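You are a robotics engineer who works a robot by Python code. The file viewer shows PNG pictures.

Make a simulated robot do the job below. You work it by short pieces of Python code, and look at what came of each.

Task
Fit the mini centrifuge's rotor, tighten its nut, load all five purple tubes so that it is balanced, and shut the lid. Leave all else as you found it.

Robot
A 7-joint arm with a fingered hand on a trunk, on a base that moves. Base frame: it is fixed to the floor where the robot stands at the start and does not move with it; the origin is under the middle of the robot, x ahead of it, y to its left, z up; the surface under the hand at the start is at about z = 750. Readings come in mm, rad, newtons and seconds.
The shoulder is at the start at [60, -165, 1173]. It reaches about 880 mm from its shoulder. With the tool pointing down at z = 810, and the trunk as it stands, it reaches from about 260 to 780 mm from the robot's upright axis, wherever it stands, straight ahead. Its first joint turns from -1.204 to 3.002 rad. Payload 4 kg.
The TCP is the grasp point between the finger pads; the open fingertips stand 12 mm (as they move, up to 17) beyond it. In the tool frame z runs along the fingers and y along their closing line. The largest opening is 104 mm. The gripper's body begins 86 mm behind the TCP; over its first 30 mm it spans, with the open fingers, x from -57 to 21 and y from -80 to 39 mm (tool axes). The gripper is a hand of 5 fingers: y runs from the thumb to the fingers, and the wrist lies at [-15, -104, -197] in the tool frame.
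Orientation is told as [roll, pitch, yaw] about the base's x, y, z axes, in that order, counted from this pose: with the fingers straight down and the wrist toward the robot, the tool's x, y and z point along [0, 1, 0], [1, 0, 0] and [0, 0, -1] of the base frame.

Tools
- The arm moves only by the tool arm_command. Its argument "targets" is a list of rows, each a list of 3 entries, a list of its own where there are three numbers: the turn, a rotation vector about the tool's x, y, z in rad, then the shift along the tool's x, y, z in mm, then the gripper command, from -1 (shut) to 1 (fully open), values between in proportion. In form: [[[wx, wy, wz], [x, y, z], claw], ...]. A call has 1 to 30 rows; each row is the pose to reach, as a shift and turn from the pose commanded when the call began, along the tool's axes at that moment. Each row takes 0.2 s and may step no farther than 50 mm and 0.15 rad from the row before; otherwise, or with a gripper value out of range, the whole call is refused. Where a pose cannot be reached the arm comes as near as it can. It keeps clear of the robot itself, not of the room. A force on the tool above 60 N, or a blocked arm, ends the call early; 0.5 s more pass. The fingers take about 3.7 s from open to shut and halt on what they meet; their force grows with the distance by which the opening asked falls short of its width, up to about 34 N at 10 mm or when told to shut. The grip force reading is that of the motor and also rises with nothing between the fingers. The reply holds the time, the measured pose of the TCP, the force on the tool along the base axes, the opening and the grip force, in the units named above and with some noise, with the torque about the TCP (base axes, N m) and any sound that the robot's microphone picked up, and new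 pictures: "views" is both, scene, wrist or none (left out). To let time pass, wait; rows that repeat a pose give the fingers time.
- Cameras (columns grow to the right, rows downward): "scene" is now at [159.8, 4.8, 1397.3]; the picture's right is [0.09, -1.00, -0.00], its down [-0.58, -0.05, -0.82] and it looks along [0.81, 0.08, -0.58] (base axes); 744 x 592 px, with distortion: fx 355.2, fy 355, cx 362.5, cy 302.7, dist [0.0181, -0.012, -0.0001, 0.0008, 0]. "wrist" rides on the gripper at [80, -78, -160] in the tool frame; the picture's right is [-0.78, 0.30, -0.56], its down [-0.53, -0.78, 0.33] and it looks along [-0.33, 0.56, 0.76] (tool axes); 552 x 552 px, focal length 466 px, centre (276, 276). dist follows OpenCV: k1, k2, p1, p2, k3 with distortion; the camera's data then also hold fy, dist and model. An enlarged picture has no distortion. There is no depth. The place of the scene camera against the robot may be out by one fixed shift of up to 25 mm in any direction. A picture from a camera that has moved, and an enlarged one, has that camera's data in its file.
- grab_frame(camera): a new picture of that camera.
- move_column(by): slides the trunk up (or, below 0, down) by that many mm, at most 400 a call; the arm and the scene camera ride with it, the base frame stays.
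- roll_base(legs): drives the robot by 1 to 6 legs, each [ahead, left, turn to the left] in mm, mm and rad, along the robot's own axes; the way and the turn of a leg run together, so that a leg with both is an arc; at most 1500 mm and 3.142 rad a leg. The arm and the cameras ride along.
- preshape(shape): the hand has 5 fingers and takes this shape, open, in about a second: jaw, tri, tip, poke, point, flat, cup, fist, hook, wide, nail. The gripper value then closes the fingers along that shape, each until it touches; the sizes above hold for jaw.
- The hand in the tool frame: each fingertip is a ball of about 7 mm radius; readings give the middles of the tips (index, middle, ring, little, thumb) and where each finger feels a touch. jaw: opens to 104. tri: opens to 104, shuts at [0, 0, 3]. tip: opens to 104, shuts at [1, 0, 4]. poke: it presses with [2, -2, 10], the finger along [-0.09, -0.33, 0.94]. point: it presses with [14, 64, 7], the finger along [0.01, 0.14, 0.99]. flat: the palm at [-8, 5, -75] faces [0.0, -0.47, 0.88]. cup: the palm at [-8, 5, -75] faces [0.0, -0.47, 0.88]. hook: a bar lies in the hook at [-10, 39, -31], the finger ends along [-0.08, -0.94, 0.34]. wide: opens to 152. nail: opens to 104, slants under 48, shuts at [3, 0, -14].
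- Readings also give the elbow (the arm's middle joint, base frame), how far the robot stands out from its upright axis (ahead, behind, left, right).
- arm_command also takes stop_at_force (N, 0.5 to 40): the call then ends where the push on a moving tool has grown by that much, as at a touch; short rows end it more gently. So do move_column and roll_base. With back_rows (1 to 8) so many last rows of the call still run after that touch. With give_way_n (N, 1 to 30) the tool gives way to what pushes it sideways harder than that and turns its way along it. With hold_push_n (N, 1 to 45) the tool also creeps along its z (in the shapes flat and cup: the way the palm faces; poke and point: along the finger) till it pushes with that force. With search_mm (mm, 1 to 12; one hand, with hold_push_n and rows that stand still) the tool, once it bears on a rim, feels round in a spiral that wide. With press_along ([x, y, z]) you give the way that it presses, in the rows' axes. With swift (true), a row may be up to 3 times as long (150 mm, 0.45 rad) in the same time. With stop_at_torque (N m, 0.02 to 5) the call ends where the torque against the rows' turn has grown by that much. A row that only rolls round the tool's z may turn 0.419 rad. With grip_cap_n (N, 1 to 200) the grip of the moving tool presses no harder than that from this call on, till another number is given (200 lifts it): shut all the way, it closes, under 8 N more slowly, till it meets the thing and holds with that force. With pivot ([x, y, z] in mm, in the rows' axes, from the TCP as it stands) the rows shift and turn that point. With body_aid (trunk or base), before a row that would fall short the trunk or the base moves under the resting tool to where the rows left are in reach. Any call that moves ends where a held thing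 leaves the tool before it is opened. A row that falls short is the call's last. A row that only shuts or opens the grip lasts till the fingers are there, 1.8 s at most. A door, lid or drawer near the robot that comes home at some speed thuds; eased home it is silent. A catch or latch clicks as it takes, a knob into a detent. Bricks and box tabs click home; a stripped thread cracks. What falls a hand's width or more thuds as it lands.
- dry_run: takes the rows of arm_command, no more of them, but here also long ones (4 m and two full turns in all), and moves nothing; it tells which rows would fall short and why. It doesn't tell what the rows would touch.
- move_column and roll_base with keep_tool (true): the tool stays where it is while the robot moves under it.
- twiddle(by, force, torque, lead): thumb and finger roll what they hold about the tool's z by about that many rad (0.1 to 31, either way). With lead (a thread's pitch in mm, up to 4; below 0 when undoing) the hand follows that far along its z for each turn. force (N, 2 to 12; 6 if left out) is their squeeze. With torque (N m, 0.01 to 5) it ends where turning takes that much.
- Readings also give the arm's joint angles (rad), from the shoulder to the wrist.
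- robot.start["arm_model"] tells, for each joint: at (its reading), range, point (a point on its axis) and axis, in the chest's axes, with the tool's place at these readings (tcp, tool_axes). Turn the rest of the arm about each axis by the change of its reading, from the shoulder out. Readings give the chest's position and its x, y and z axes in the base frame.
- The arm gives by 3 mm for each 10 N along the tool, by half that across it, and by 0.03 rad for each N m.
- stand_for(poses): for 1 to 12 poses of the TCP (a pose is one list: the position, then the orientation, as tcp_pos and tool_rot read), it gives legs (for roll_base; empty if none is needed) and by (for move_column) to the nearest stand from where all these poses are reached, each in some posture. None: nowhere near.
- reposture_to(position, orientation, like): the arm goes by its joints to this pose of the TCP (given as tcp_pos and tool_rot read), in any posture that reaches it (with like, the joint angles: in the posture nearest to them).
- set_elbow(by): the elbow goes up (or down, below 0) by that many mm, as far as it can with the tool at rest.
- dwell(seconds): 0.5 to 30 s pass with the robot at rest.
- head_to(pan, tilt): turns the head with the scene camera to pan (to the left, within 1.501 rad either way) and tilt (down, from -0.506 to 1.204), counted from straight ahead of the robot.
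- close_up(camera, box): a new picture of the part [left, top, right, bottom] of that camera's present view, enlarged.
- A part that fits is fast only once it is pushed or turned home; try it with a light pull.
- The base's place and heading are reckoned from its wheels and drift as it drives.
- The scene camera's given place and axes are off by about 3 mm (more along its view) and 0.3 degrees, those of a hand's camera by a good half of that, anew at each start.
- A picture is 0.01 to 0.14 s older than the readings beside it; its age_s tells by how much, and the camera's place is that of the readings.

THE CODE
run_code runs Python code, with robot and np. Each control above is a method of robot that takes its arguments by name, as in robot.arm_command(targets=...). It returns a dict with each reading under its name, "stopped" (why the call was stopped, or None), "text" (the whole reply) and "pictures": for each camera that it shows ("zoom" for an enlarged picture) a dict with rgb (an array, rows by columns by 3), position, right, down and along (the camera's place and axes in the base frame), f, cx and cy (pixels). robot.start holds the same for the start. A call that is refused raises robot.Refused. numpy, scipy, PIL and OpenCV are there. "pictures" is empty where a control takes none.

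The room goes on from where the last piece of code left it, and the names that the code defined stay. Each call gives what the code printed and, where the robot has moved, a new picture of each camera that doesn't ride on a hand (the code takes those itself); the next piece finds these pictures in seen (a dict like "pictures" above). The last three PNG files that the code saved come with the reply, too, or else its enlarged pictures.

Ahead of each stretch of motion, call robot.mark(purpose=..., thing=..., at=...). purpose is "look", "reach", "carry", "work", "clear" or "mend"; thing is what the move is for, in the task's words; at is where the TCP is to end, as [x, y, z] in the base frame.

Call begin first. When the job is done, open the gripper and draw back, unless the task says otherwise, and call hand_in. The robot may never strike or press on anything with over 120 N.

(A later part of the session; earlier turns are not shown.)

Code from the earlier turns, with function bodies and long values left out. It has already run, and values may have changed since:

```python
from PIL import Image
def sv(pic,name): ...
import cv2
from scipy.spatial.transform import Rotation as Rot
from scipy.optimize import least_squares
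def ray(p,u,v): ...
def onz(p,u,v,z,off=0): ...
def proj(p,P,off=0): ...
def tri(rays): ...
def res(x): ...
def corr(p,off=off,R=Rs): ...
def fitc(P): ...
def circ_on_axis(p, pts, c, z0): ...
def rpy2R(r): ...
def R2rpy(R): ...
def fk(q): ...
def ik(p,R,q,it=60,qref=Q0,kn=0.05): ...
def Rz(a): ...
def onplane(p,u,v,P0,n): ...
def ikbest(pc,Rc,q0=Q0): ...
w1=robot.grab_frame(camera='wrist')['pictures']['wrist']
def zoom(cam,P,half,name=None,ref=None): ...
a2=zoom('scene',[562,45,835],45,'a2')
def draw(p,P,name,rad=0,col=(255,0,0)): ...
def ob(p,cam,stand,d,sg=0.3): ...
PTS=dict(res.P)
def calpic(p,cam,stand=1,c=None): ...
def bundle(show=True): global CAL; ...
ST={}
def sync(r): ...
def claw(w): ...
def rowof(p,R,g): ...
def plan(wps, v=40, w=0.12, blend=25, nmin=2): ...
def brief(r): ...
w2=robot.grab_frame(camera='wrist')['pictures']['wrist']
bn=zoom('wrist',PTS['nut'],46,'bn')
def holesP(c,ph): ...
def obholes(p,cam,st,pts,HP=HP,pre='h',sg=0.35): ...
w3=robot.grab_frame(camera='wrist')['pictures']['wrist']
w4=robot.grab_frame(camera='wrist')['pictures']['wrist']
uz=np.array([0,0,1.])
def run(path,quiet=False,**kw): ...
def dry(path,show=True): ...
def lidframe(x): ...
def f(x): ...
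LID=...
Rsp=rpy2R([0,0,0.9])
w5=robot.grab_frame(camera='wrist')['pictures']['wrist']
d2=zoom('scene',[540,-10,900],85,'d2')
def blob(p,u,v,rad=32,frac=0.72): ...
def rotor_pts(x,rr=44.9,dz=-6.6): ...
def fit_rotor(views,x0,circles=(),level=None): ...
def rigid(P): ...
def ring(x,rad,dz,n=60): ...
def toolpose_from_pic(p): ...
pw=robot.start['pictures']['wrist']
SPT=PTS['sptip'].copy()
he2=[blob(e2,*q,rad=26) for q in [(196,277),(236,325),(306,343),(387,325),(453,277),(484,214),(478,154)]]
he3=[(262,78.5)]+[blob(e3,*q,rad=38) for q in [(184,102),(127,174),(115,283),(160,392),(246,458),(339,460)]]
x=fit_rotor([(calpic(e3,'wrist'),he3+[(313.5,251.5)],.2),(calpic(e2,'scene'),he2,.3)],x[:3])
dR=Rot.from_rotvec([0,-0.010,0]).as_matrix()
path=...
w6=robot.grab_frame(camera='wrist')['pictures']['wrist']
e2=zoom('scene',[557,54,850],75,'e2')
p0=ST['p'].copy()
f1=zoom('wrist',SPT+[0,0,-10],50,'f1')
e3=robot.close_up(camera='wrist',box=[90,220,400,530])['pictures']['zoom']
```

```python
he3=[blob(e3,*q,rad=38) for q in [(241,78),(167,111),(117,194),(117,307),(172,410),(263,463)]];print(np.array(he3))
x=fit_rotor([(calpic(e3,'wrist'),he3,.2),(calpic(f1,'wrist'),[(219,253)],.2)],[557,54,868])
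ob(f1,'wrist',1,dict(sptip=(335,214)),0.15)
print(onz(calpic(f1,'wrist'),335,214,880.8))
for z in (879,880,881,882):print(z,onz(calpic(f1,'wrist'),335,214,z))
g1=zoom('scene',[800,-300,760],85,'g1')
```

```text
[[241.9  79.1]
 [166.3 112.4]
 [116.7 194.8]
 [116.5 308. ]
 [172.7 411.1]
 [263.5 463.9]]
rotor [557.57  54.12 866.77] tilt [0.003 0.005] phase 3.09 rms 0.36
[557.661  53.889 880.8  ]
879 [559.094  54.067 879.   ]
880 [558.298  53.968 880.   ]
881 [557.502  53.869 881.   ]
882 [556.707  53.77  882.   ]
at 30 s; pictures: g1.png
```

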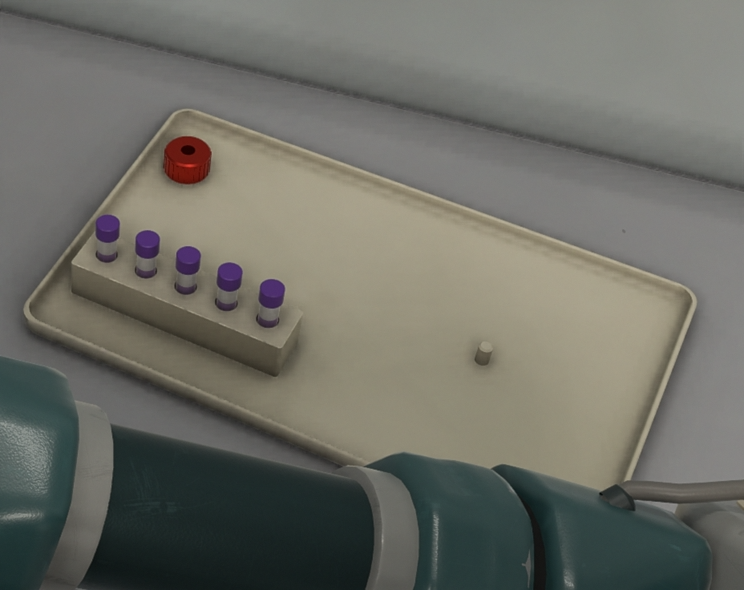

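```python
def hand_clear(p,R,w=50):
    L=(LID-p)@R
    lo=np.array([-58,-68,-129]);hi=np.array([24,55,-40])
    d1=np.linalg.norm(np.maximum(0,np.maximum(lo-L,L-hi)),axis=1).min()
    lo=np.array([-18,-w/2-28,-40]);hi=np.array([18,w/2+28,11])
    d2=np.linalg.norm(np.maximum(0,np.maximum(lo-L,L-hi)),axis=1).min()
    ds=[np.linalg.norm(L-c,axis=1).min()-rr for c,rr in (([-15,-104,-197],58),([-15,-65,-140],45),([84,-85,-170],32),([40,-85,-165],25))]
    return round(float(min(d1,d2,*ds)))
robot.mark(purpose='clear',thing='rotor',at=[556,48,915])
p0=ST['p'].copy()
r=run([(p0,ST['R'],claw(39))]+plan([(p0+[0,0,25],None,claw(39)),([552,40,915],Rsp,claw(46))],v=18,blend=10)[0:0]+[(p0+[0,0,z],ST['R'],claw(39+z/8)) for z in (5,15,30,43,50)])
r=robot.preshape(shape='tip');brief(r);last=r;ST['g']=1
sync(last)
Rnut=rpy2R([0,0,-0.1])
path=plan([([532,-60,915],rpy2R([0,0,0.85]),None),([545,-170,905],rpy2R([0,0,0.75]),None),([640,-280,895],rpy2R([0,0,0.3]),None),([830,-280,870],rpy2R([0,0,-0.05]),claw(66)),([919,-216,812],Rnut,claw(46))],v=42,blend=50)
path=[(p,R,claw(104-(104-46)*(i+1)/len(path))) for i,(p,R,g) in enumerate(path)]
print(len(path),[hand_clear(p,R,100) for p,R,g in path]);dry(path)
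w7=robot.grab_frame(camera='wrist')['pictures']['wrist'];sv(w7,'w7.png')
h1=zoom('wrist',[557.5,54,862],140,'h1')
```

```text
{'time': 32.0, 'stopped': None, 'tcp_pos': [556.4, 55.4, 912.8], 'tool_rot': [-0.01, -0.022, 0.898], 'wrist_force': [0.0, -0.5, 0.5], 'moment': [0.01, -0.01, 0.01], 'gripper_width': 44.2, 'gripper_force': 0.0, 'joint angles': [0.742, 0.63, -0.841, 2.182, -2.475, 1.501, -2.532], 'elbow': [486.1, -325.8, 973.6]}
   fingertips: [[9.3, 29.1, 4.1], [-9.1, 30.0, 5.0], [-25.1, -6.2, -56.3], [-37.2, -8.7, -62.4], [0.6, -29.4, 3.0]]
   joints allow a turn about the tool's z of: [5.411, -0.349]
   meas-cmd [-2.7 -0.7  0.4] [0.001 0.002 0.   ]
{'time': 32.9, 'stopped': None, 'tcp_pos': [556.6, 55.4, 912.7], 'tool_rot': [-0.01, -0.022, 0.898], 'wrist_force': [-0.3, 0.5, -0.9], 'moment': [0.02, -0.01, -0.01], 'gripper_width': 94.3, 'gripper_force': 0.1, 'joint angles': [0.742, 0.63, -0.843, 2.182, -2.475, 1.501, -2.532], 'elbow': [486.1, -325.8, 973.6]}
   fingertips: [[0.3, 54.1, 3.8], [-8.9, -3.1, -43.9], [-25.1, -6.2, -56.3], [-37.2, -8.7, -62.4], [0.0, -58.7, 1.0]]
19 [75, 71, 53, 28, 22, 26, 40, 61, 88, 118, 139, 125, 106, 94, 84, 81, 84, 93, 99]
dry: every row is in reach
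at 34 s; pictures: scene, w7.png, h1.png
```

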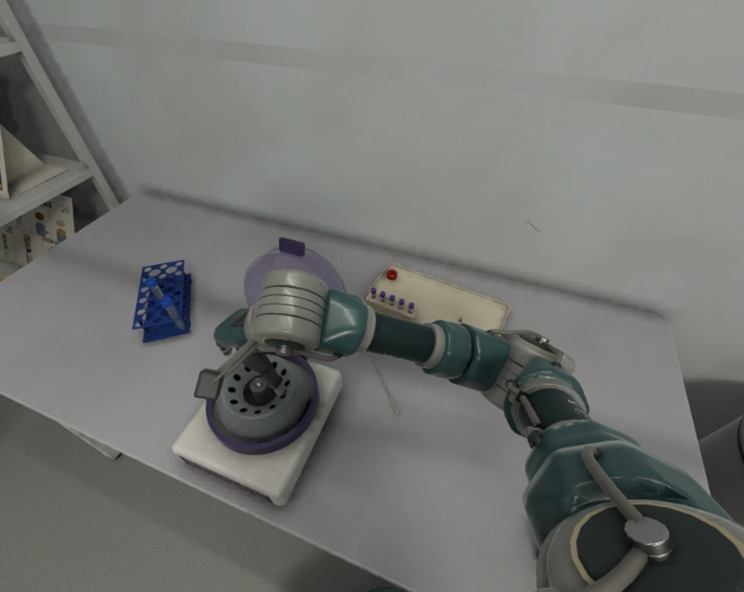

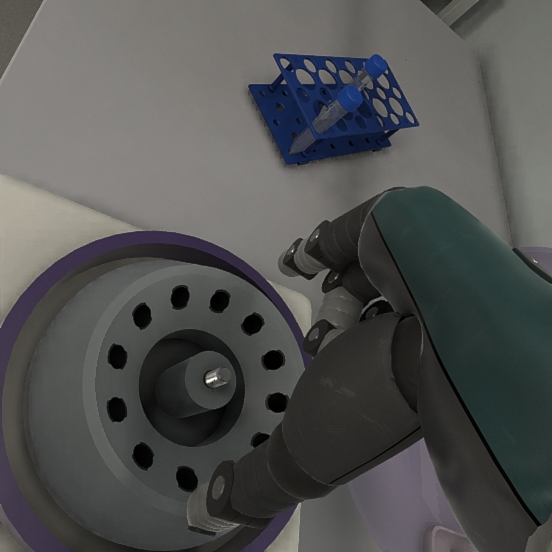

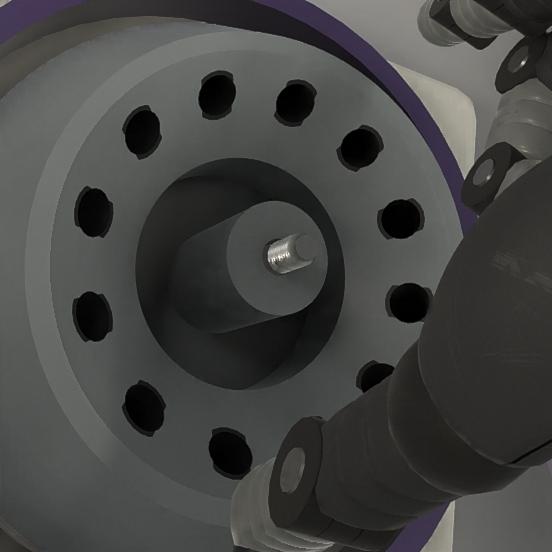

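```python
hh=[blob(h1,*q,rad=34) for q in [(217,95),(295,102),(361,147),(402,218),(143,132),(94,211),(92,317),(144,408),(230,453)]];print(np.array(hh))
xr=fit_rotor([(calpic(h1,'wrist'),hh,.2)],[557,54,867])
robot.mark(purpose='reach',thing='nut',at=[920.5,-214,767])
r=run(path)
w8=robot.grab_frame(camera='wrist')['pictures']['wrist'];sv(w8,'w8.png')
n1=zoom('wrist',PTS['nut']+[0,0,10],95,'n1')
n2=zoom('scene',PTS['nut']+[0,0,15],35,'n2')
```

```text
[[217.2  95.3]
 [295.3 103.3]
 [360.1 148.4]
 [400.8 219.3]
 [142.4 132.3]
 [ 93.7 212.6]
 [ 92.4 316.7]
 [144.5 408.5]
 [230.3 453.5]]
rotor [558.08  55.36 867.14] tilt [0.003 0.001] phase 4.23 rms 0.11
{'time': 38.1, 'stopped': None, 'tcp_pos': [922.9, -212.2, 811.4], 'tool_rot': [-0.003, 0.005, -0.095], 'wrist_force': [1.0, 0.4, -0.1], 'moment': [0.0, 0.02, -0.02], 'gripper_width': 45.5, 'gripper_force': 0.0, 'joint angles': [0.953, 0.707, -0.787, 0.922, -2.513, 1.012, -2.491], 'elbow': [517.3, -337.7, 1030.2]}
   fingertips: [[-0.2, 30.1, 3.5], [-8.6, -4.8, -47.7], [-24.9, -6.4, -55.5], [-36.1, -8.3, -62.0], [-0.2, -31.2, 3.1]]
   joints allow a turn about the tool's z of: [0.873, -0.349]
   meas-cmd [ 3.9  3.8 -0.6] [-0.002  0.005  0.005]
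at 38 s; pictures: scene, w8.png, n1.png, n2.png
```

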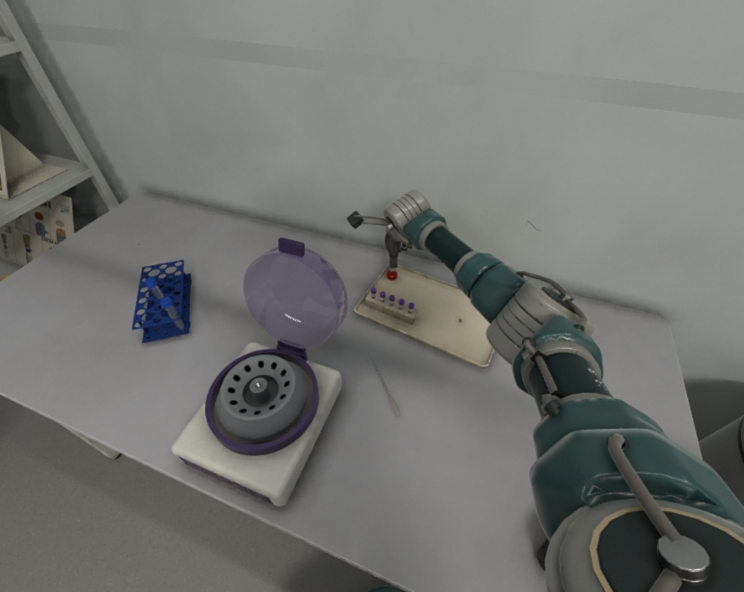

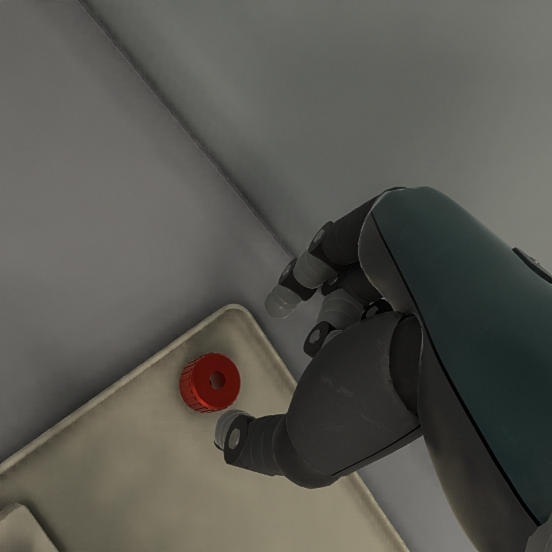

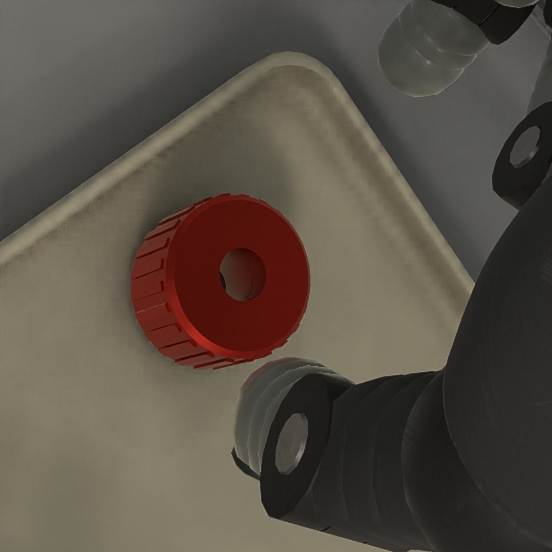

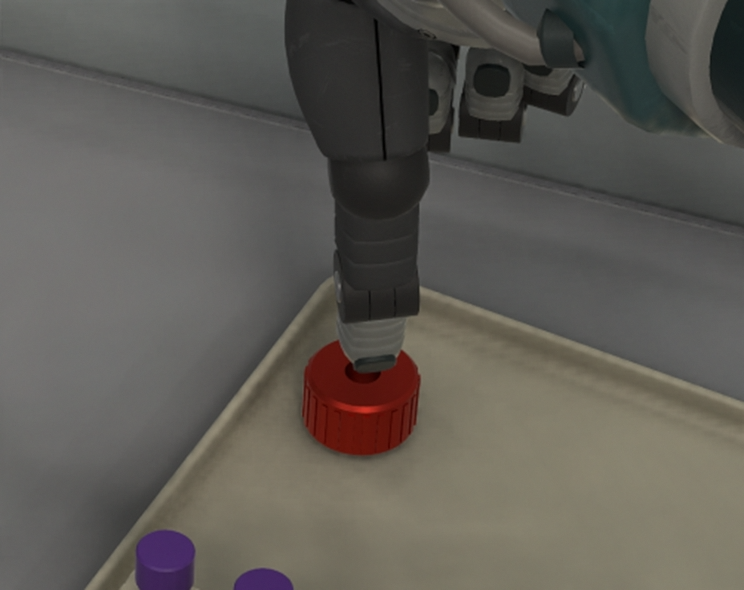

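```python
ob(n1,'wrist',1,dict(nut=(242.5,274.5)),0.15);ob(bn,'wrist',1,dict(nut=(239,250.5)),0.2);ob(n2,'scene',1,dict(nut=(363,372)),0.4)
ob(h1,'wrist',1,dict(sptip=(306,247)),0.2)
import time;t0=time.time();bundle(False);print(time.time()-t0,PTS['nut'],PTS['sptip'],PTS['t3'],PTS['blkb'])
n1c=calpic(n1,'wrist');N=onz(n1c,242.5,274.5,PTS['nut'][2]);print(N,toolpose_from_pic(n1)[0],last['tcp_pos'],n2['position'],last['robot x, y, heading'],last['chest position'])
print(fitc([onz(n1c,u,v,N[2]) for u,v in [(174,275),(310,272),(240,199),(240,351),(190,322)]]))
print(circ_on_axis(n1c,[(132,285),(140,325),(168,358),(200,369),(140,247)],N[:2],755))
bnc=calpic(bn,'wrist');Nb=onz(bnc,239,250.5,N[2])
print(circ_on_axis(bnc,[(68,335),(100,382),(170,436),(250,459),(320,438)],Nb[:2],755))
print(fitc([onz(bnc,u,v,N[2]) for u,v in [(194,240),(222,214),(284,262),(256,287),(212,270)]]))
```

```text
CAL [-4.41  -2.17  12.519 -0.002 -0.002 -0.002  1.962  2.791 -1.415  0.003  0.001  0.003  0.452 -1.258  0.005]
rms 0.3871447452229483 []
2.4288389682769775 [ 920.324 -214.195  769.998] [557.8    54.558 880.393] [ 805.166 -198.956  801.262] [ 760.53  -244.253  752.066]
[ 920.515 -214.616  769.998] [ 922.84  -212.987  810.197] [922.9, -212.2, 811.4] [ 254.5  -95.7 1376. ] [104.2, -107.9, 0.401] [111.0, -109.1, 1173.7]
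(array([ 920.733, -214.848]), np.float64(12.479682057255273), np.float64(0.07450527258078771))
(np.float64(756.5065767784594), (array([ 920.526, -214.608]), np.float64(13.748145537993672), np.float64(0.06969672711820128)))
(np.float64(755.8808405766758), (array([ 920.744, -213.66 ]), np.float64(14.088205192979226), np.float64(0.1353618839643031)))
(array([ 920.73 , -213.656]), np.float64(4.371271457830775), np.float64(0.03625776365877108))
at 38 s; pictures: none, as the robot has not moved
```

```python
def sync2():
    # average the reading with the pose that goes with a wrist picture
    p=robot.grab_frame(camera='wrist')
    print('grab keys',[k for k in p.keys()][:6]) if not hasattr(sync2,'k') else None;sync2.k=1
    P,R=toolpose_from_pic(p['pictures']['wrist'])
    ST['p']=P;ST['R']=Rot.from_matrix(R).as_matrix()
sync2();print(ST['p'],R2rpy(ST['R']))
pre=np.r_[N[:2],768]
path=plan([(pre+[0,0,22],Rnut,claw(42)),(pre+[0,0,5],None,claw(40))],v=12,blend=8)
r=run(path,True)
r=run([(pre+[0,0,z],Rnut,claw(40)) for z in (3,1,0)],stop_at_force=4)
r=run([(ST['p'],ST['R'],-1)]*3,grip_cap_n=10)
n3=zoom('wrist',N,70,'n3')
n4=zoom('scene',N+[0,0,10],35,'n4')
```

```text
grab keys ['stopped', 'text', 'taken', 'pictures']
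[ 922.84  -212.987  810.197] [-0.001  0.003 -0.096]
{'time': 41.3, 'stopped': None, 'tcp_pos': [922.0, -215.5, 770.7], 'tool_rot': [-0.004, 0.002, -0.093], 'wrist_force': [0.0, 1.2, -1.1], 'moment': [0.01, 0.0, -0.02], 'gripper_width': 42.3, 'gripper_force': 0.0, 'joint angles': [0.918, 0.674, -0.81, 0.836, -2.524, 0.908, -2.489], 'elbow': [516.0, -328.9, 1018.3]}
   fingertips: [[0.3, 27.8, 3.3], [-8.6, -4.8, -47.7], [-24.9, -6.4, -55.5], [-36.1, -8.3, -62.0], [-0.3, -28.2, 3.0]]
   joints allow a turn about the tool's z of: [0.873, -0.349]
   meas-cmd [ 1.485 -0.884  2.7  ] [-0.004  0.002  0.007]
{'time': 43.4, 'stopped': None, 'tcp_pos': [921.6, -215.7, 770.4], 'tool_rot': [-0.004, 0.002, -0.093], 'wrist_force': [0.4, 0.1, 0.0], 'moment': [0.0, -0.02, -0.01], 'gripper_width': 24.4, 'gripper_force': 9.8, 'joint angles': [0.918, 0.674, -0.81, 0.838, -2.524, 0.908, -2.487], 'elbow': [516.1, -329.1, 1015.9]}
   mean force: [-0.03, -0.04, 0.0]
   fingertips: [[0.5, 17.7, 3.5], [-9.1, -4.6, -54.9], [-23.4, -8.1, -62.1], [-35.7, -7.2, -68.0], [0.0, -16.4, 2.7]]
   touch: [[-0.2, 14.5, 3.3], -, -, -, [1.1, -12.2, 3.2]]
   joints allow a turn about the tool's z of: [0.873, -0.349]
   meas-cmd [ 1.085 -1.084  2.4  ] [-0.004  0.002  0.007]
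at 43 s; pictures: scene, n3.png, n4.png
```

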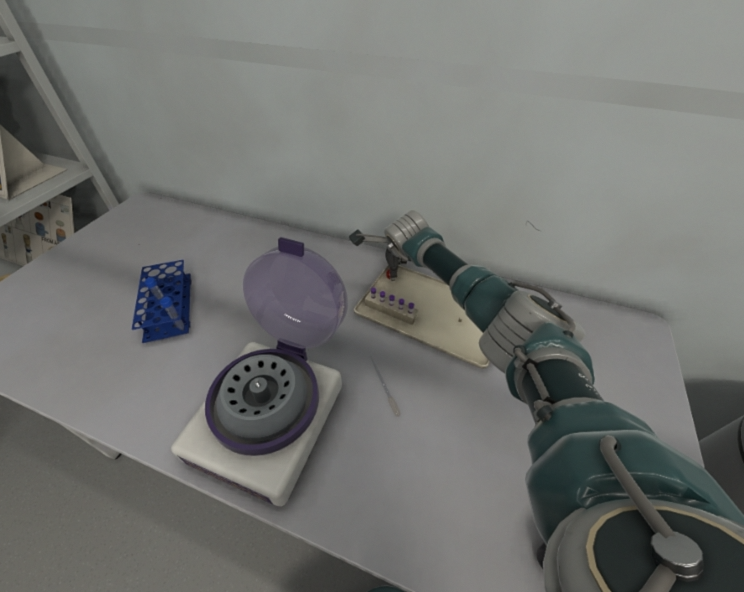

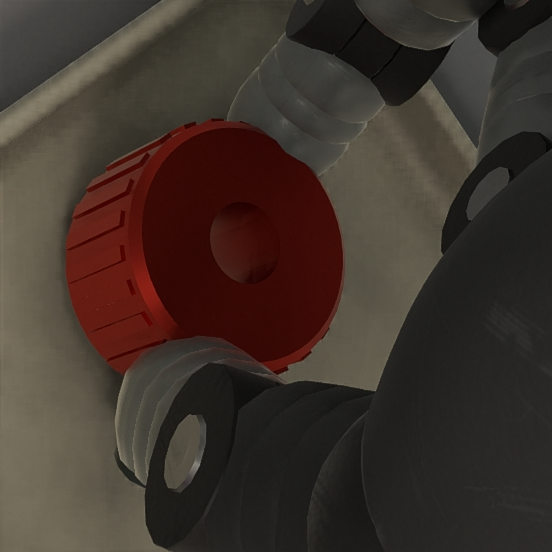

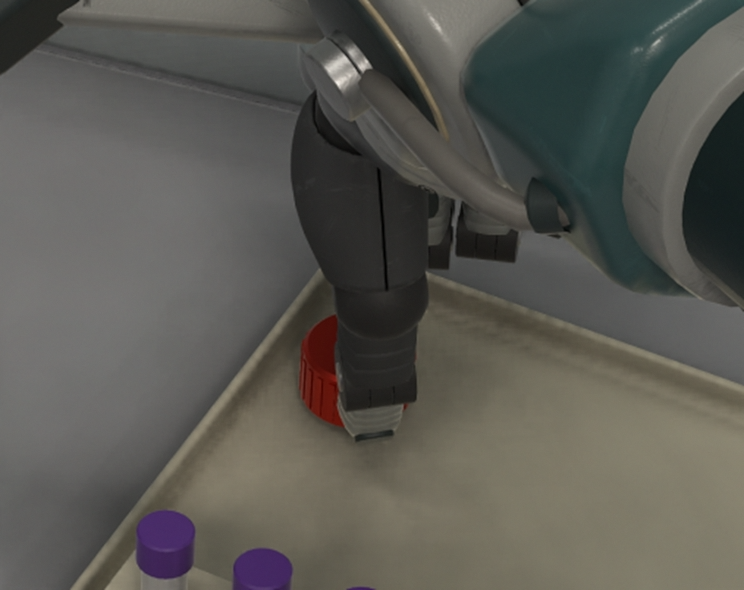

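```python
smp=[(pw,[433.6,-289,1068],[.001,-.002,0]),(w1,[620.5,-201.5,1068.3],[-.001,.002,.408]),(w2,[764.1,-353.5,846.1],[.005,.002,-.051]),(w3,[766.4,-354.7,794.6],[-.003,-.004,-.054]),(w4,[761.6,-352.2,880.7],[-.002,-.003,-.053]),(w5,[529.8,-50.3,939.2],[-.005,-.004,.907]),(w6,[558,55.2,863.1],[-.012,-.022,.898]),(w7,[556.6,55.4,912.7],[-.01,-.022,.898]),(w8,[922.9,-212.2,811.4],[-.003,.005,-.095]),(n3,[921.6,-215.7,770.4],[-.004,.002,-.093])]
As=[];Ps=[]
for p,tp,tr in smp:
    Rt=rpy2R(tr);As.append(Rt.T@np.c_[p['right'],p['down'],p['along']]);Ps.append(Rt.T@(p['position']-np.array(tp)))
CAMA=Rot.from_matrix(As).mean().as_matrix();CAMP=np.mean(Ps,0)
print(np.c_[np.array(Ps),(Rot.from_matrix(As)*Rot.from_matrix(CAMA).inv()).as_rotvec()*1000],CAMP)
def tcam(p):
    q=dict(p);q.update(position=CAMP,right=CAMA[:,0],down=CAMA[:,1],along=CAMA[:,2])
    return calpic(q,'wrist')
q=tcam(n3)
for z in (-2,-1,0,1,2):
    print(z,onz(q,244.5,243,z),fitc([onz(q,u,v,z) for u,v in [(143,230),(160,165),(222,126),(343,260),(325,325),(270,360),(160,295)]]))
print(toolpose_from_pic(n3)[0],onz(calpic(n3,'wrist'),244.5,243,770))
```

```text
[[  80.36   -76.379 -160.273    2.83    -1.618    0.519]
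 [  80.741  -77.344 -160.526   -0.539    1.805   -0.003]
 [  81.246  -76.122 -160.944   -0.132    0.538    1.932]
 [  80.337  -77.24  -159.252    0.624    1.81     0.   ]
 [  80.008  -76.689 -158.491   -1.598   -0.027   -0.517]
 [  81.264  -76.883 -160.217    1.176   -0.375    0.346]
 [  79.552  -76.912 -159.496   -1.453    0.531   -0.334]
 [  80.317  -76.492 -159.932   -1.528   -2.235   -2.117]
 [  79.401  -76.513 -159.058    1.178    0.011    1.805]
 [  81.384  -79.277 -159.569   -0.558   -0.44    -1.632]] [  80.461  -76.985 -159.776]
-2 [ 2.939  0.165 -2.   ] (array([2.783, 0.512]), np.float64(12.282842288626671), np.float64(0.07415784521547371))
-1 [ 2.468  0.665 -1.   ] (array([2.311, 1.014]), np.float64(12.360084582459567), np.float64(0.07462419672723981))
0 [1.996 1.165 0.   ] (array([1.839, 1.517]), np.float64(12.437326876292476), np.float64(0.075090548239012))
1 [1.525 1.665 1.   ] (array([1.366, 2.019]), np.float64(12.514569170125375), np.float64(0.07555689975078773))
2 [1.053 2.166 2.   ] (array([0.894, 2.521]), np.float64(12.591811463958285), np.float64(0.0760232512625578))
[ 919.625 -214.535  770.275] [ 921.088 -212.791  770.   ]
at 43 s; pictures: none, as the robot has not moved
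```

```python
CAMP=np.array([80.3,-77.6,-159.8])
def sync3():
    p=robot.grab_frame(camera='wrist')['pictures']['wrist']
    P,R=toolpose_from_pic(p)
    ST['p']=(P+np.array(last['tcp_pos']))/2;ST['R']=Rot.from_matrix([R,rpy2R(last['tool_rot'])]).mean().as_matrix()
    return p
sync3()
robot.mark(purpose='carry',thing='nut',at=[558,54,892])
path=plan([(ST['p']+[-3,-3,55],Rnut,None),([830,-275,875],rpy2R([0,0,-0.05]),None),([640,-280,900],rpy2R([0,0,0.3]),None),([545,-170,910],rpy2R([0,0,0.75]),None),([530,-60,917],rpy2R([0,0,0.87]),None),([555,40,917],Rsp,None),([558,53,906],Rsp,None)],v=38,blend=40)
print(len(path),[hand_clear(p,R,40) for p,R,g in path])
if dry(path): r=run(path)
w9=sync3();sv(w9,'w9.png')
n5=zoom('wrist',SPT+[0,0,10],70,'n5')
n6=zoom('scene',SPT+[0,0,10],35,'n6')
```

```text
22 [106, 99, 89, 81, 83, 88, 96, 108, 127, 140, 124, 103, 82, 67, 58, 39, 21, 41, 59, 73, 76, 76]
dry: every row is in reach
{'time': 48.3, 'stopped': None, 'tcp_pos': [555.8, 54.4, 904.1], 'tool_rot': [0.0, -0.003, 0.893], 'wrist_force': [-0.4, -0.1, -0.9], 'moment': [0.02, 0.02, 0.0], 'gripper_width': 24.3, 'gripper_force': 9.9, 'joint angles': [0.778, 0.658, -0.899, 2.166, -2.447, 1.466, -2.496], 'elbow': [490.4, -332.6, 984.9]}
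   fingertips: [[0.5, 17.7, 3.5], [-8.2, -3.2, -59.2], [-25.6, -4.8, -65.8], [-37.4, -6.8, -69.8], [0.0, -16.4, 2.7]]
   touch: [[-0.2, 14.0, 2.7], -, -, -, [1.0, -12.8, 2.0]]
   joints allow a turn about the tool's z of: [5.411, -0.524]
   meas-cmd [-2.2  1.4 -1.9] [ 0.002 -0.002 -0.007]
at 48 s; pictures: scene, w9.png, n5.png, n6.png
```

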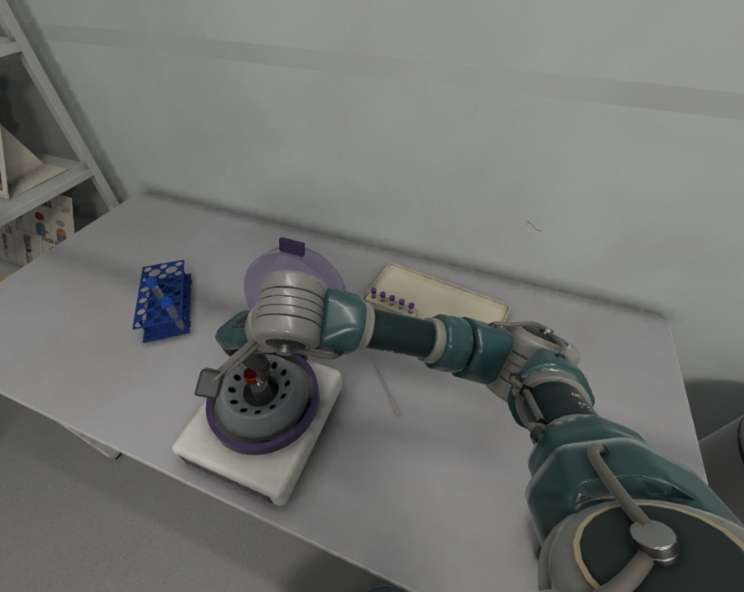

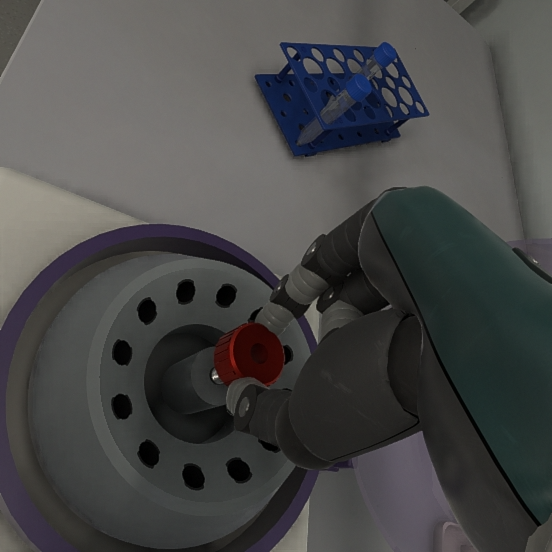

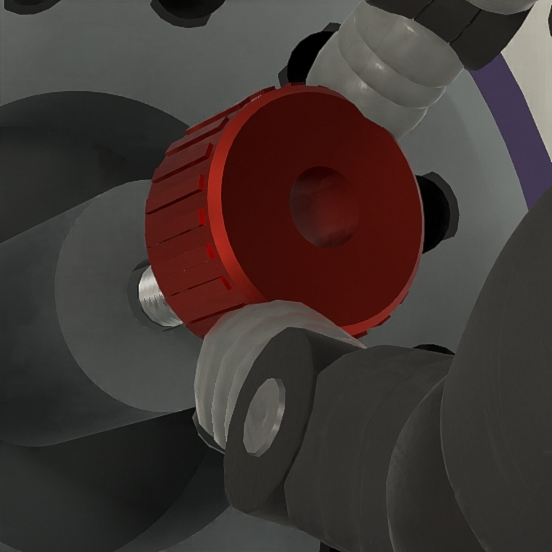

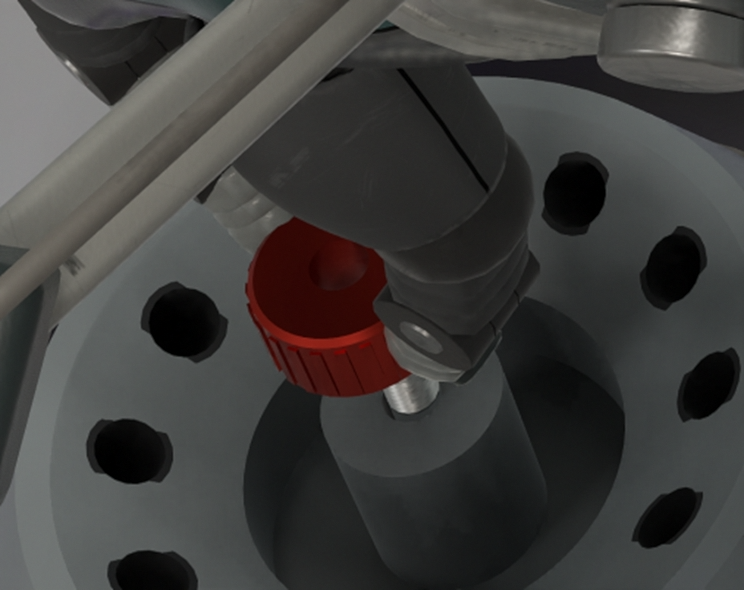

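```python
def blob2(p,u,v,rad,frac=0.75):
    g=cv2.GaussianBlur(p['rgb'].astype(np.float32).mean(2),(0,0),0.8)
    H,W=g.shape
    if u<rad or v<rad or u>W-rad or v>H-rad:return None
    u0,v0=int(u-rad),int(v-rad);sub=g[v0:int(v+rad),u0:int(u+rad)]
    yy,xx=np.mgrid[:sub.shape[0],:sub.shape[1]];rr=np.hypot(xx+u0-u,yy+v0-v)
    rg=sub[(rr>rad*0.88)&(rr<rad)]
    bg=np.median(rg)
    if np.mean(np.abs(rg/bg-1)>0.25)>0.03:return None
    m=((sub<bg*frac)&(rr<rad)).astype(np.uint8)
    n,lab,stt,cen=cv2.connectedComponentsWithStats(m)
    k=lab[int(v)-v0,int(u)-u0]
    if k==0 or rr[lab==k].max()>rad*0.95:return None
    return tuple(cen[k]+[u0+.5,v0+.5])
def auto_rotor(pc,x0,level=0.002,name=None):
    x=np.array(x0,float)
    for it in range(3):
        P,R=rotor_pts(x);uv=proj(pc,P[:12]);sc=pc['f']/((x[:3]-pc['position'])@pc['along'])
        pts=[]
        for u,v in uv:
            if it==0:
                try:
                    if min(u,v)<0: continue
                    u,v=blob(pc,u,v,rad=9*sc)
                except Exception: continue
            b=blob2(pc,u,v,9.3*sc)
            if b:pts.append(b)
        def f(x):
            uv=proj(pc,rotor_pts(x)[0][:12]);r=[]
            for q in pts:
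                k=np.argmin(np.linalg.norm(uv-q,axis=1));r+=list((uv[k]-q)/sc/0.15)
            return np.r_[r,x[3]/level,x[4]/level,(x[:3]-x0[:3])/4]
        s=least_squares(f,x,loss='soft_l1',x_scale=[1,1,1,.02,.02,.02]);x=s.x
    print('rotor n=%d'%len(pts),x[:3].round(2),'tilt',x[3:5].round(4),'phase',round(np.degrees(x[5]),2),'rms',np.sqrt(np.mean(s.fun**2)).round(2))
    if name: draw(pc,rotor_pts(x)[0],name)
    return x
n7=zoom('wrist',[557.5,54,860],140)
xw=auto_rotor(calpic(n7,'wrist'),xr,name='n7')
n8=zoom('scene',[557.5,54,860],50)
xs=auto_rotor(calpic(n8,'scene'),xr,name='n8')
ow,dw=ray(calpic(n5,'wrist'),324.5,207);os_,ds=ray(calpic(n6,'scene'),339.5,263)
X,e=tri([(ow-xw[:3],dw),(os_-xs[:3],ds)]);print('nut top rel hub',X,e)
Pt,Rt=toolpose_from_pic(n5);print('from grip',Pt+Rt@onz(tcam(n5),324.5,207,0.3)-xw[:3],onz(tcam(n5),324.5,207,0.3),Rt.T@(X+xw[:3]-Pt))
```

```text
rotor n=8 [558.11  54.07 865.21] tilt [-0.  0.] phase 4.0 rms 0.16
rotor n=6 [557.11  54.59 867.52] tilt [-0.  0.] phase 4.0 rms 0.1
nut top rel hub [ 0.122  2.444 38.89 ] [0.2, 0.2]
from grip [-0.394  2.363 39.329] [1.571 0.834 0.3  ] [1.221 1.22  0.741]
at 48 s; pictures: n7.png, n8.png
```

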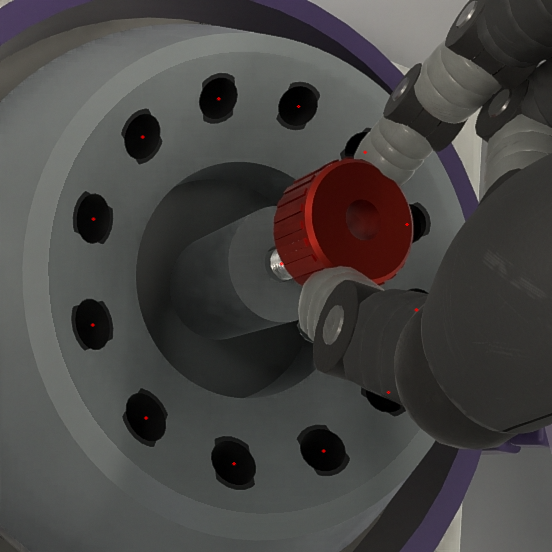

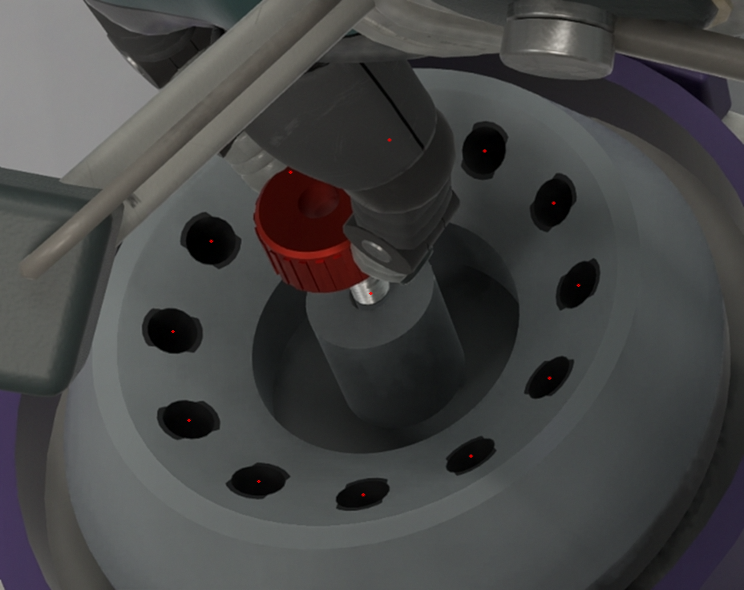

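```python
p0=ST['p'].copy();R_=ST['R']
sh=np.array([0.2,-2.4,0])
r=run([(p0+sh*min(1,z/5)+[0,0,-z],R_,-1) for z in (2.5,5,7.5,9.5,11,12,13,14,15,16,17,18,19,20,21,22,23,24,25)],stop_at_force=3)
sync3()
n5=zoom('wrist',SPT+[0,0,0],70,'n5')
n6=zoom('scene',SPT+[0,0,0],35,'n6')
n7=zoom('wrist',[557.5,54,860],150)
xw=auto_rotor(calpic(n7,'wrist'),xr)
print(toolpose_from_pic(n7)[0]-xw[:3])
```

```text
{'time': 51.5, 'stopped': "stopped in row 13: the force on the tool changed by as much as was asked; the commanded pose now lies on the row's line, as far along as the tool got", 'tcp_pos': [558.0, 51.7, 887.7], 'tool_rot': [0.0, -0.004, 0.893], 'wrist_force': [-1.3, 1.5, -1.0], 'moment': [-0.03, 0.0, -0.01], 'gripper_width': 23.7, 'gripper_force': 9.8, 'joint angles': [0.745, 0.675, -0.915, 2.154, -2.475, 1.417, -2.501], 'elbow': [484.4, -338.4, 979.9]}
   fingertips: [[0.0, 17.6, 3.0], [-8.2, -3.2, -59.2], [-25.6, -4.8, -65.8], [-37.4, -6.8, -69.8], [0.9, -17.2, 3.3]]
   touch: [[0.5, 14.1, 2.8], -, -, -, [1.6, -12.0, 2.9]]
   joints allow a turn about the tool's z of: [0.873, -0.524]
   stopped in row 13: the force on the tool changed by as much as was asked; the commanded pose now lies on the row's line, as far along as the tool got
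   meas-cmd [0. 0. 0.] [0. 0. 0.]
rotor n=8 [557.52  54.12 865.97] tilt [0. 0.] phase 4.08 rms 0.18
[ 1.193 -2.123 22.09 ]
at 51 s; pictures: scene, n5.png, n6.png
```

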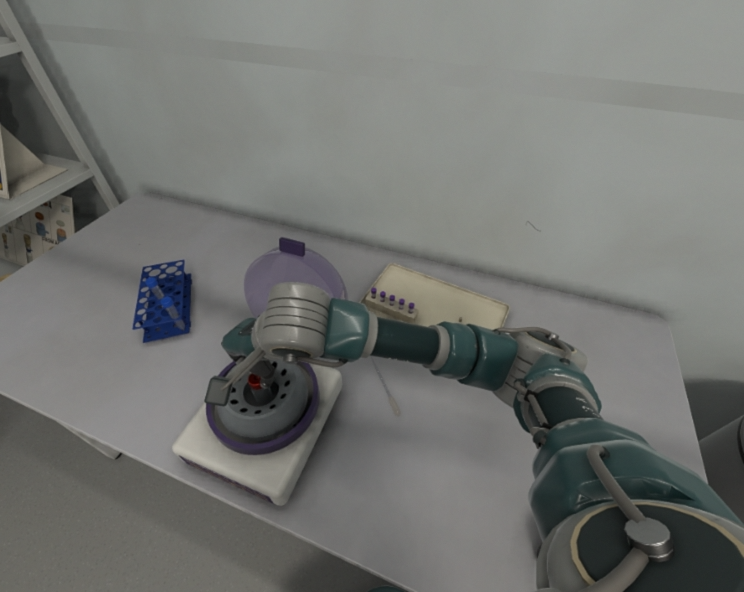

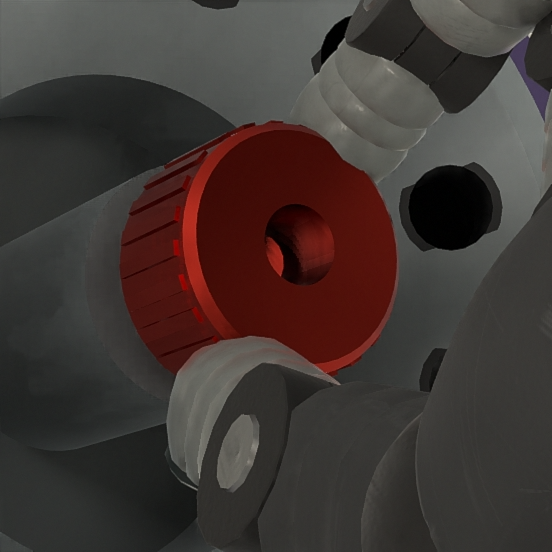

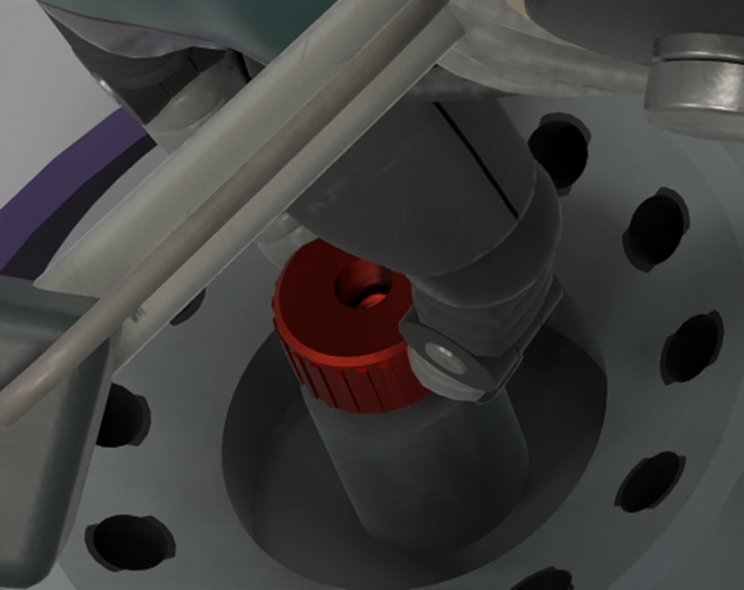

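```python
def nut_height(name=None):
    n7=zoom('wrist',[557.5,54,860],150)
    global xr
    xw=auto_rotor(calpic(n7,'wrist'),xr);xr=xw
    n5=zoom('wrist',SPT+[0,0,-3],65,name)
    print('tcp rel hub',toolpose_from_pic(n7)[0]-xw[:3])
    return calpic(n5,'wrist'),xw
def on_axis(pc,u,v,xw):
    X,e=tri([ray(pc,u,v),(xw[:3],uz)]);return (X-xw[:3]).round(2),e
print('nut top',on_axis(calpic(n5,'wrist'),300,244.5,xw))
robot.mark(purpose='work',thing='nut',at=[557.5,54,881])
r=robot.twiddle(by=6.28,force=6,lead=1.5);brief(r);last=r;sync3()
pc,xw=nut_height('n5')
n6=zoom('scene',SPT+[0,0,0],35,'n6')
```

```text
nut top (array([ 0.02, -0.16, 22.38]), [0.2, 0.2])
{'time': 70.0, 'stopped': None, 'tcp_pos': [559.5, 51.8, 887.0], 'tool_rot': [0.0, -0.004, 0.893], 'wrist_force': [-0.3, -0.2, -0.6], 'moment': [0.01, -0.04, 0.01], 'gripper_width': 30.6, 'gripper_force': 0.0, 'joint angles': [0.744, 0.675, -0.916, 2.154, -2.478, 1.415, -2.501], 'elbow': [484.4, -338.4, 979.9]}
   fingertips: [[6.9, 22.0, 4.2], [-8.8, -2.9, -51.8], [-25.6, -5.6, -60.4], [-35.8, -6.6, -64.9], [-5.9, -19.4, 2.7]]
   fingers rolled: 6.248
   strokes: 9
rotor n=7 [557.42  55.27 866.72] tilt [-0.  0.] phase 4.07 rms 0.12
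tcp rel hub [ 0.872 -2.544 20.95 ]
at 70 s; pictures: scene, n5.png, n6.png
```

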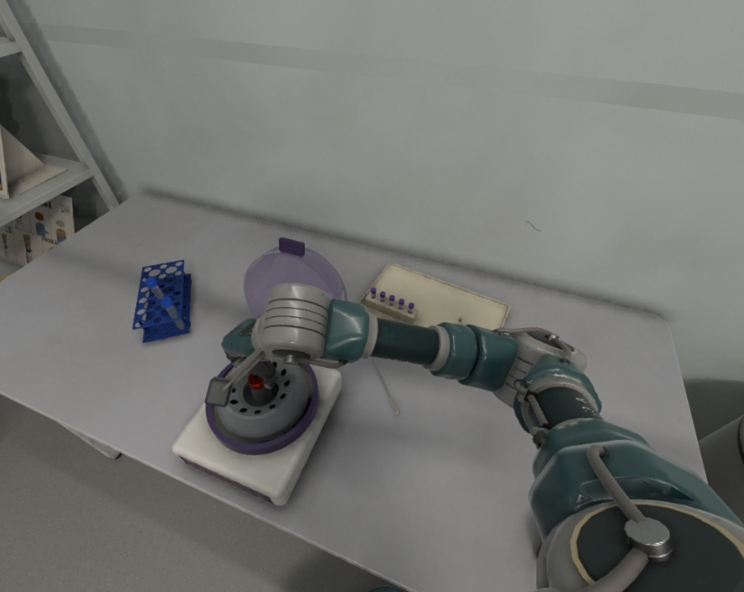

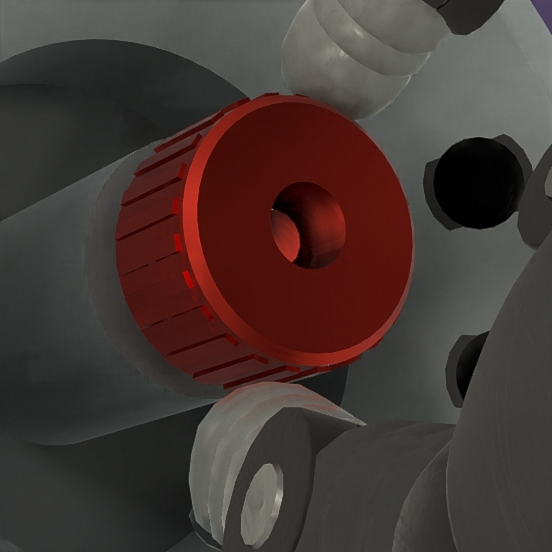

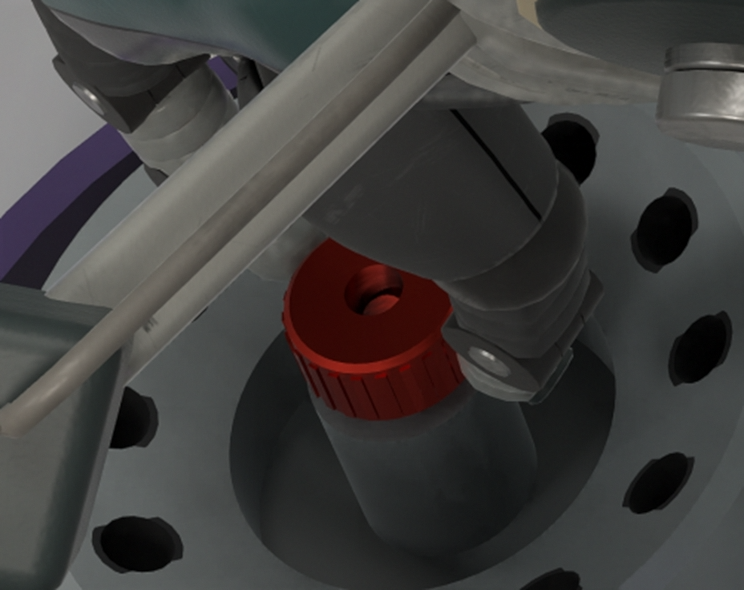

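```python
print('nut top',on_axis(pc,308.5,225,xw))
print(circ_on_axis(pc,[(116,250),(124,300),(142,335),(170,362),(200,380),(122,203)],xw[:2],870)[0]-xw[2])
```

```text
nut top (array([ 0.02, -0.12, 20.65]), [0.1, 0.1])
4.991426450987547
at 70 s; pictures: none, as the robot has not moved
```

```python
r=robot.twiddle(by=25,force=9,lead=1.9,torque=0.25);brief(r);last=r;sync3()
pc,xw=nut_height('n5')
n6=zoom('scene',SPT+[0,0,0],35,'n6')
```

```text
{'time': 140.2, 'stopped': None, 'tcp_pos': [556.3, 48.1, 880.3], 'tool_rot': [0.009, -0.005, 0.375], 'wrist_force': [-0.4, 0.4, 0.3], 'moment': [-0.02, -0.03, 0.0], 'gripper_width': 34.0, 'gripper_force': 0.0, 'joint angles': [0.853, 0.607, -1.117, 2.176, -2.705, 1.702, -1.895], 'elbow': [503.8, -308.7, 990.3]}
   mean force: [0.15, 0.18, -0.77]
   fingertips: [[1.0, 23.1, 4.2], [-8.5, -3.7, -47.7], [-24.3, -6.0, -57.4], [-37.4, -7.4, -64.1], [-0.5, -23.8, 3.5]]
   fingers rolled: 15.882
   strokes: 23
rotor n=7 [557.36  53.82 866.11] tilt [ 0. -0.] phase 4.13 rms 0.13
tcp rel hub [-0.068 -5.316 14.378]
at 140 s; pictures: scene, n5.png, n6.png
```

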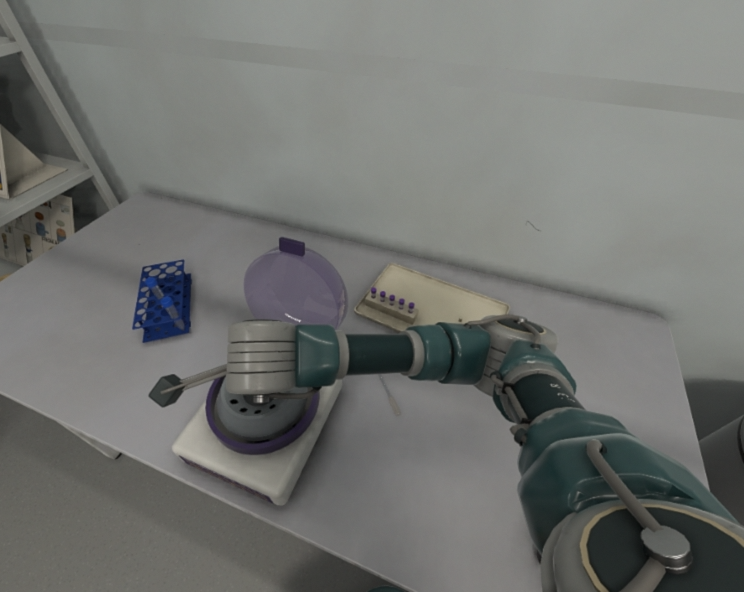

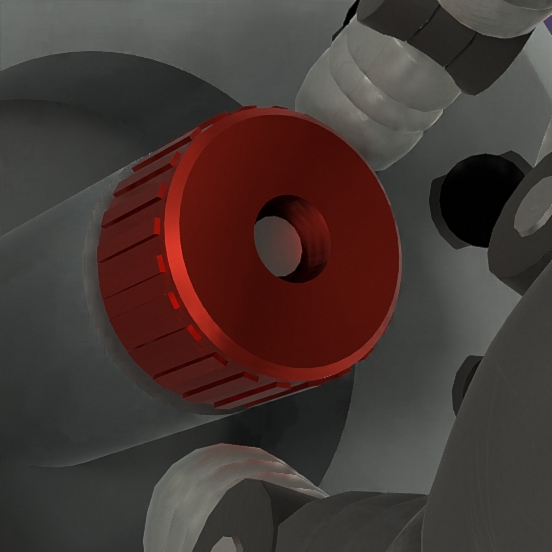

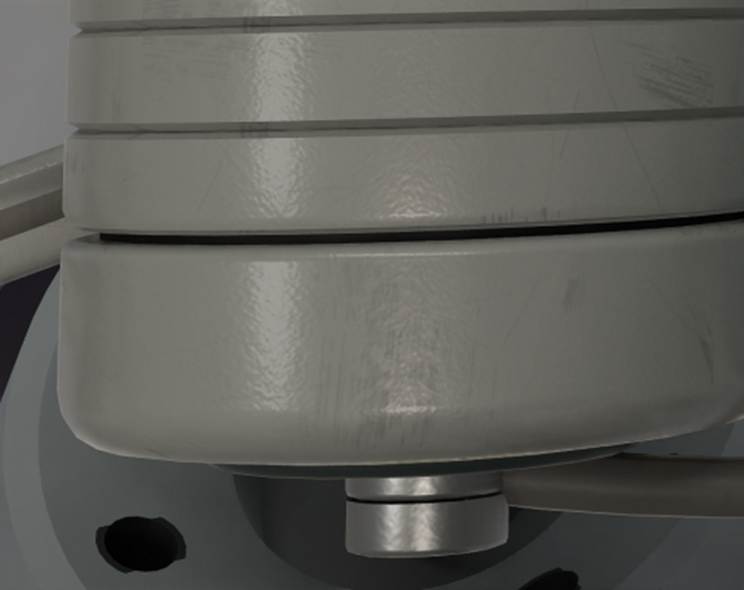

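```python
print(r['text'])
print('nut top',on_axis(pc,292,239,xw),'tip',on_axis(pc,277,246,xw))
zz,ff=circ_on_axis(pc,[(98,260),(103,298),(120,340),(150,377),(182,399),(101,222)],xw[:2],870);print(zz-xw[2],ff)
zz,ff=circ_on_axis(pc,[(84,265),(89,305),(106,345),(136,382),(170,405),(88,222)],xw[:2],870);print(zz-xw[2],ff)
im=pc['rgb'].astype(float);Image.fromarray(np.clip(im*2.6,0,255).astype(np.uint8)).resize((1104,1104)).save('n5b.png')
```

```text
time: 140.2
tcp_pos: [556.3, 48.1, 880.3]
tool_rot: [0.009, -0.005, 0.375]
wrist_force: [-0.4, 0.4, 0.3]
mean force: [0.15, 0.18, -0.77]
moment: [-0.02, -0.03, 0.0]
gripper_width: 34.0
gripper_force: 0.0
shape: tip
fingertips: [[1.0, 23.1, 4.2], [-8.5, -3.7, -47.7], [-24.3, -6.0, -57.4], [-37.4, -7.4, -64.1], [-0.5, -23.8, 3.5]]
joint angles: [0.853, 0.607, -1.117, 2.176, -2.705, 1.702, -1.895]
elbow: [503.8, -308.7, 990.3]
trunk travel left (down, up): [-669.0, 241.0]
robot x, y, heading: [104.2, -107.9, 0.401]
stands out: [523.0, 240.0, 240.0, 421.0]
chest position: [109.3, -108.0, 1171.9]
chest axes: [[0.9179, 0.3968, -0.0022], [-0.3968, 0.9179, 0.0021], [0.0029, -0.001, 1.0]]
head pan, tilt: [-0.469, 0.82]
fingers rolled: 15.882
strokes: 23
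nut top (array([ 0.01,  0.02, 17.29]), [0.0, 0.0]) tip (array([ 0.  ,  0.01, 14.47]), [0.0, 0.0])
4.388255286257618 (array([557.371,  53.863]), np.float64(14.320900506424488), np.float64(0.03130826938713678))
1.7754628982662553 (array([557.418,  53.997]), np.float64(14.513067463290373), np.float64(0.038657301897950865))
at 140 s; pictures: n5b.png
```

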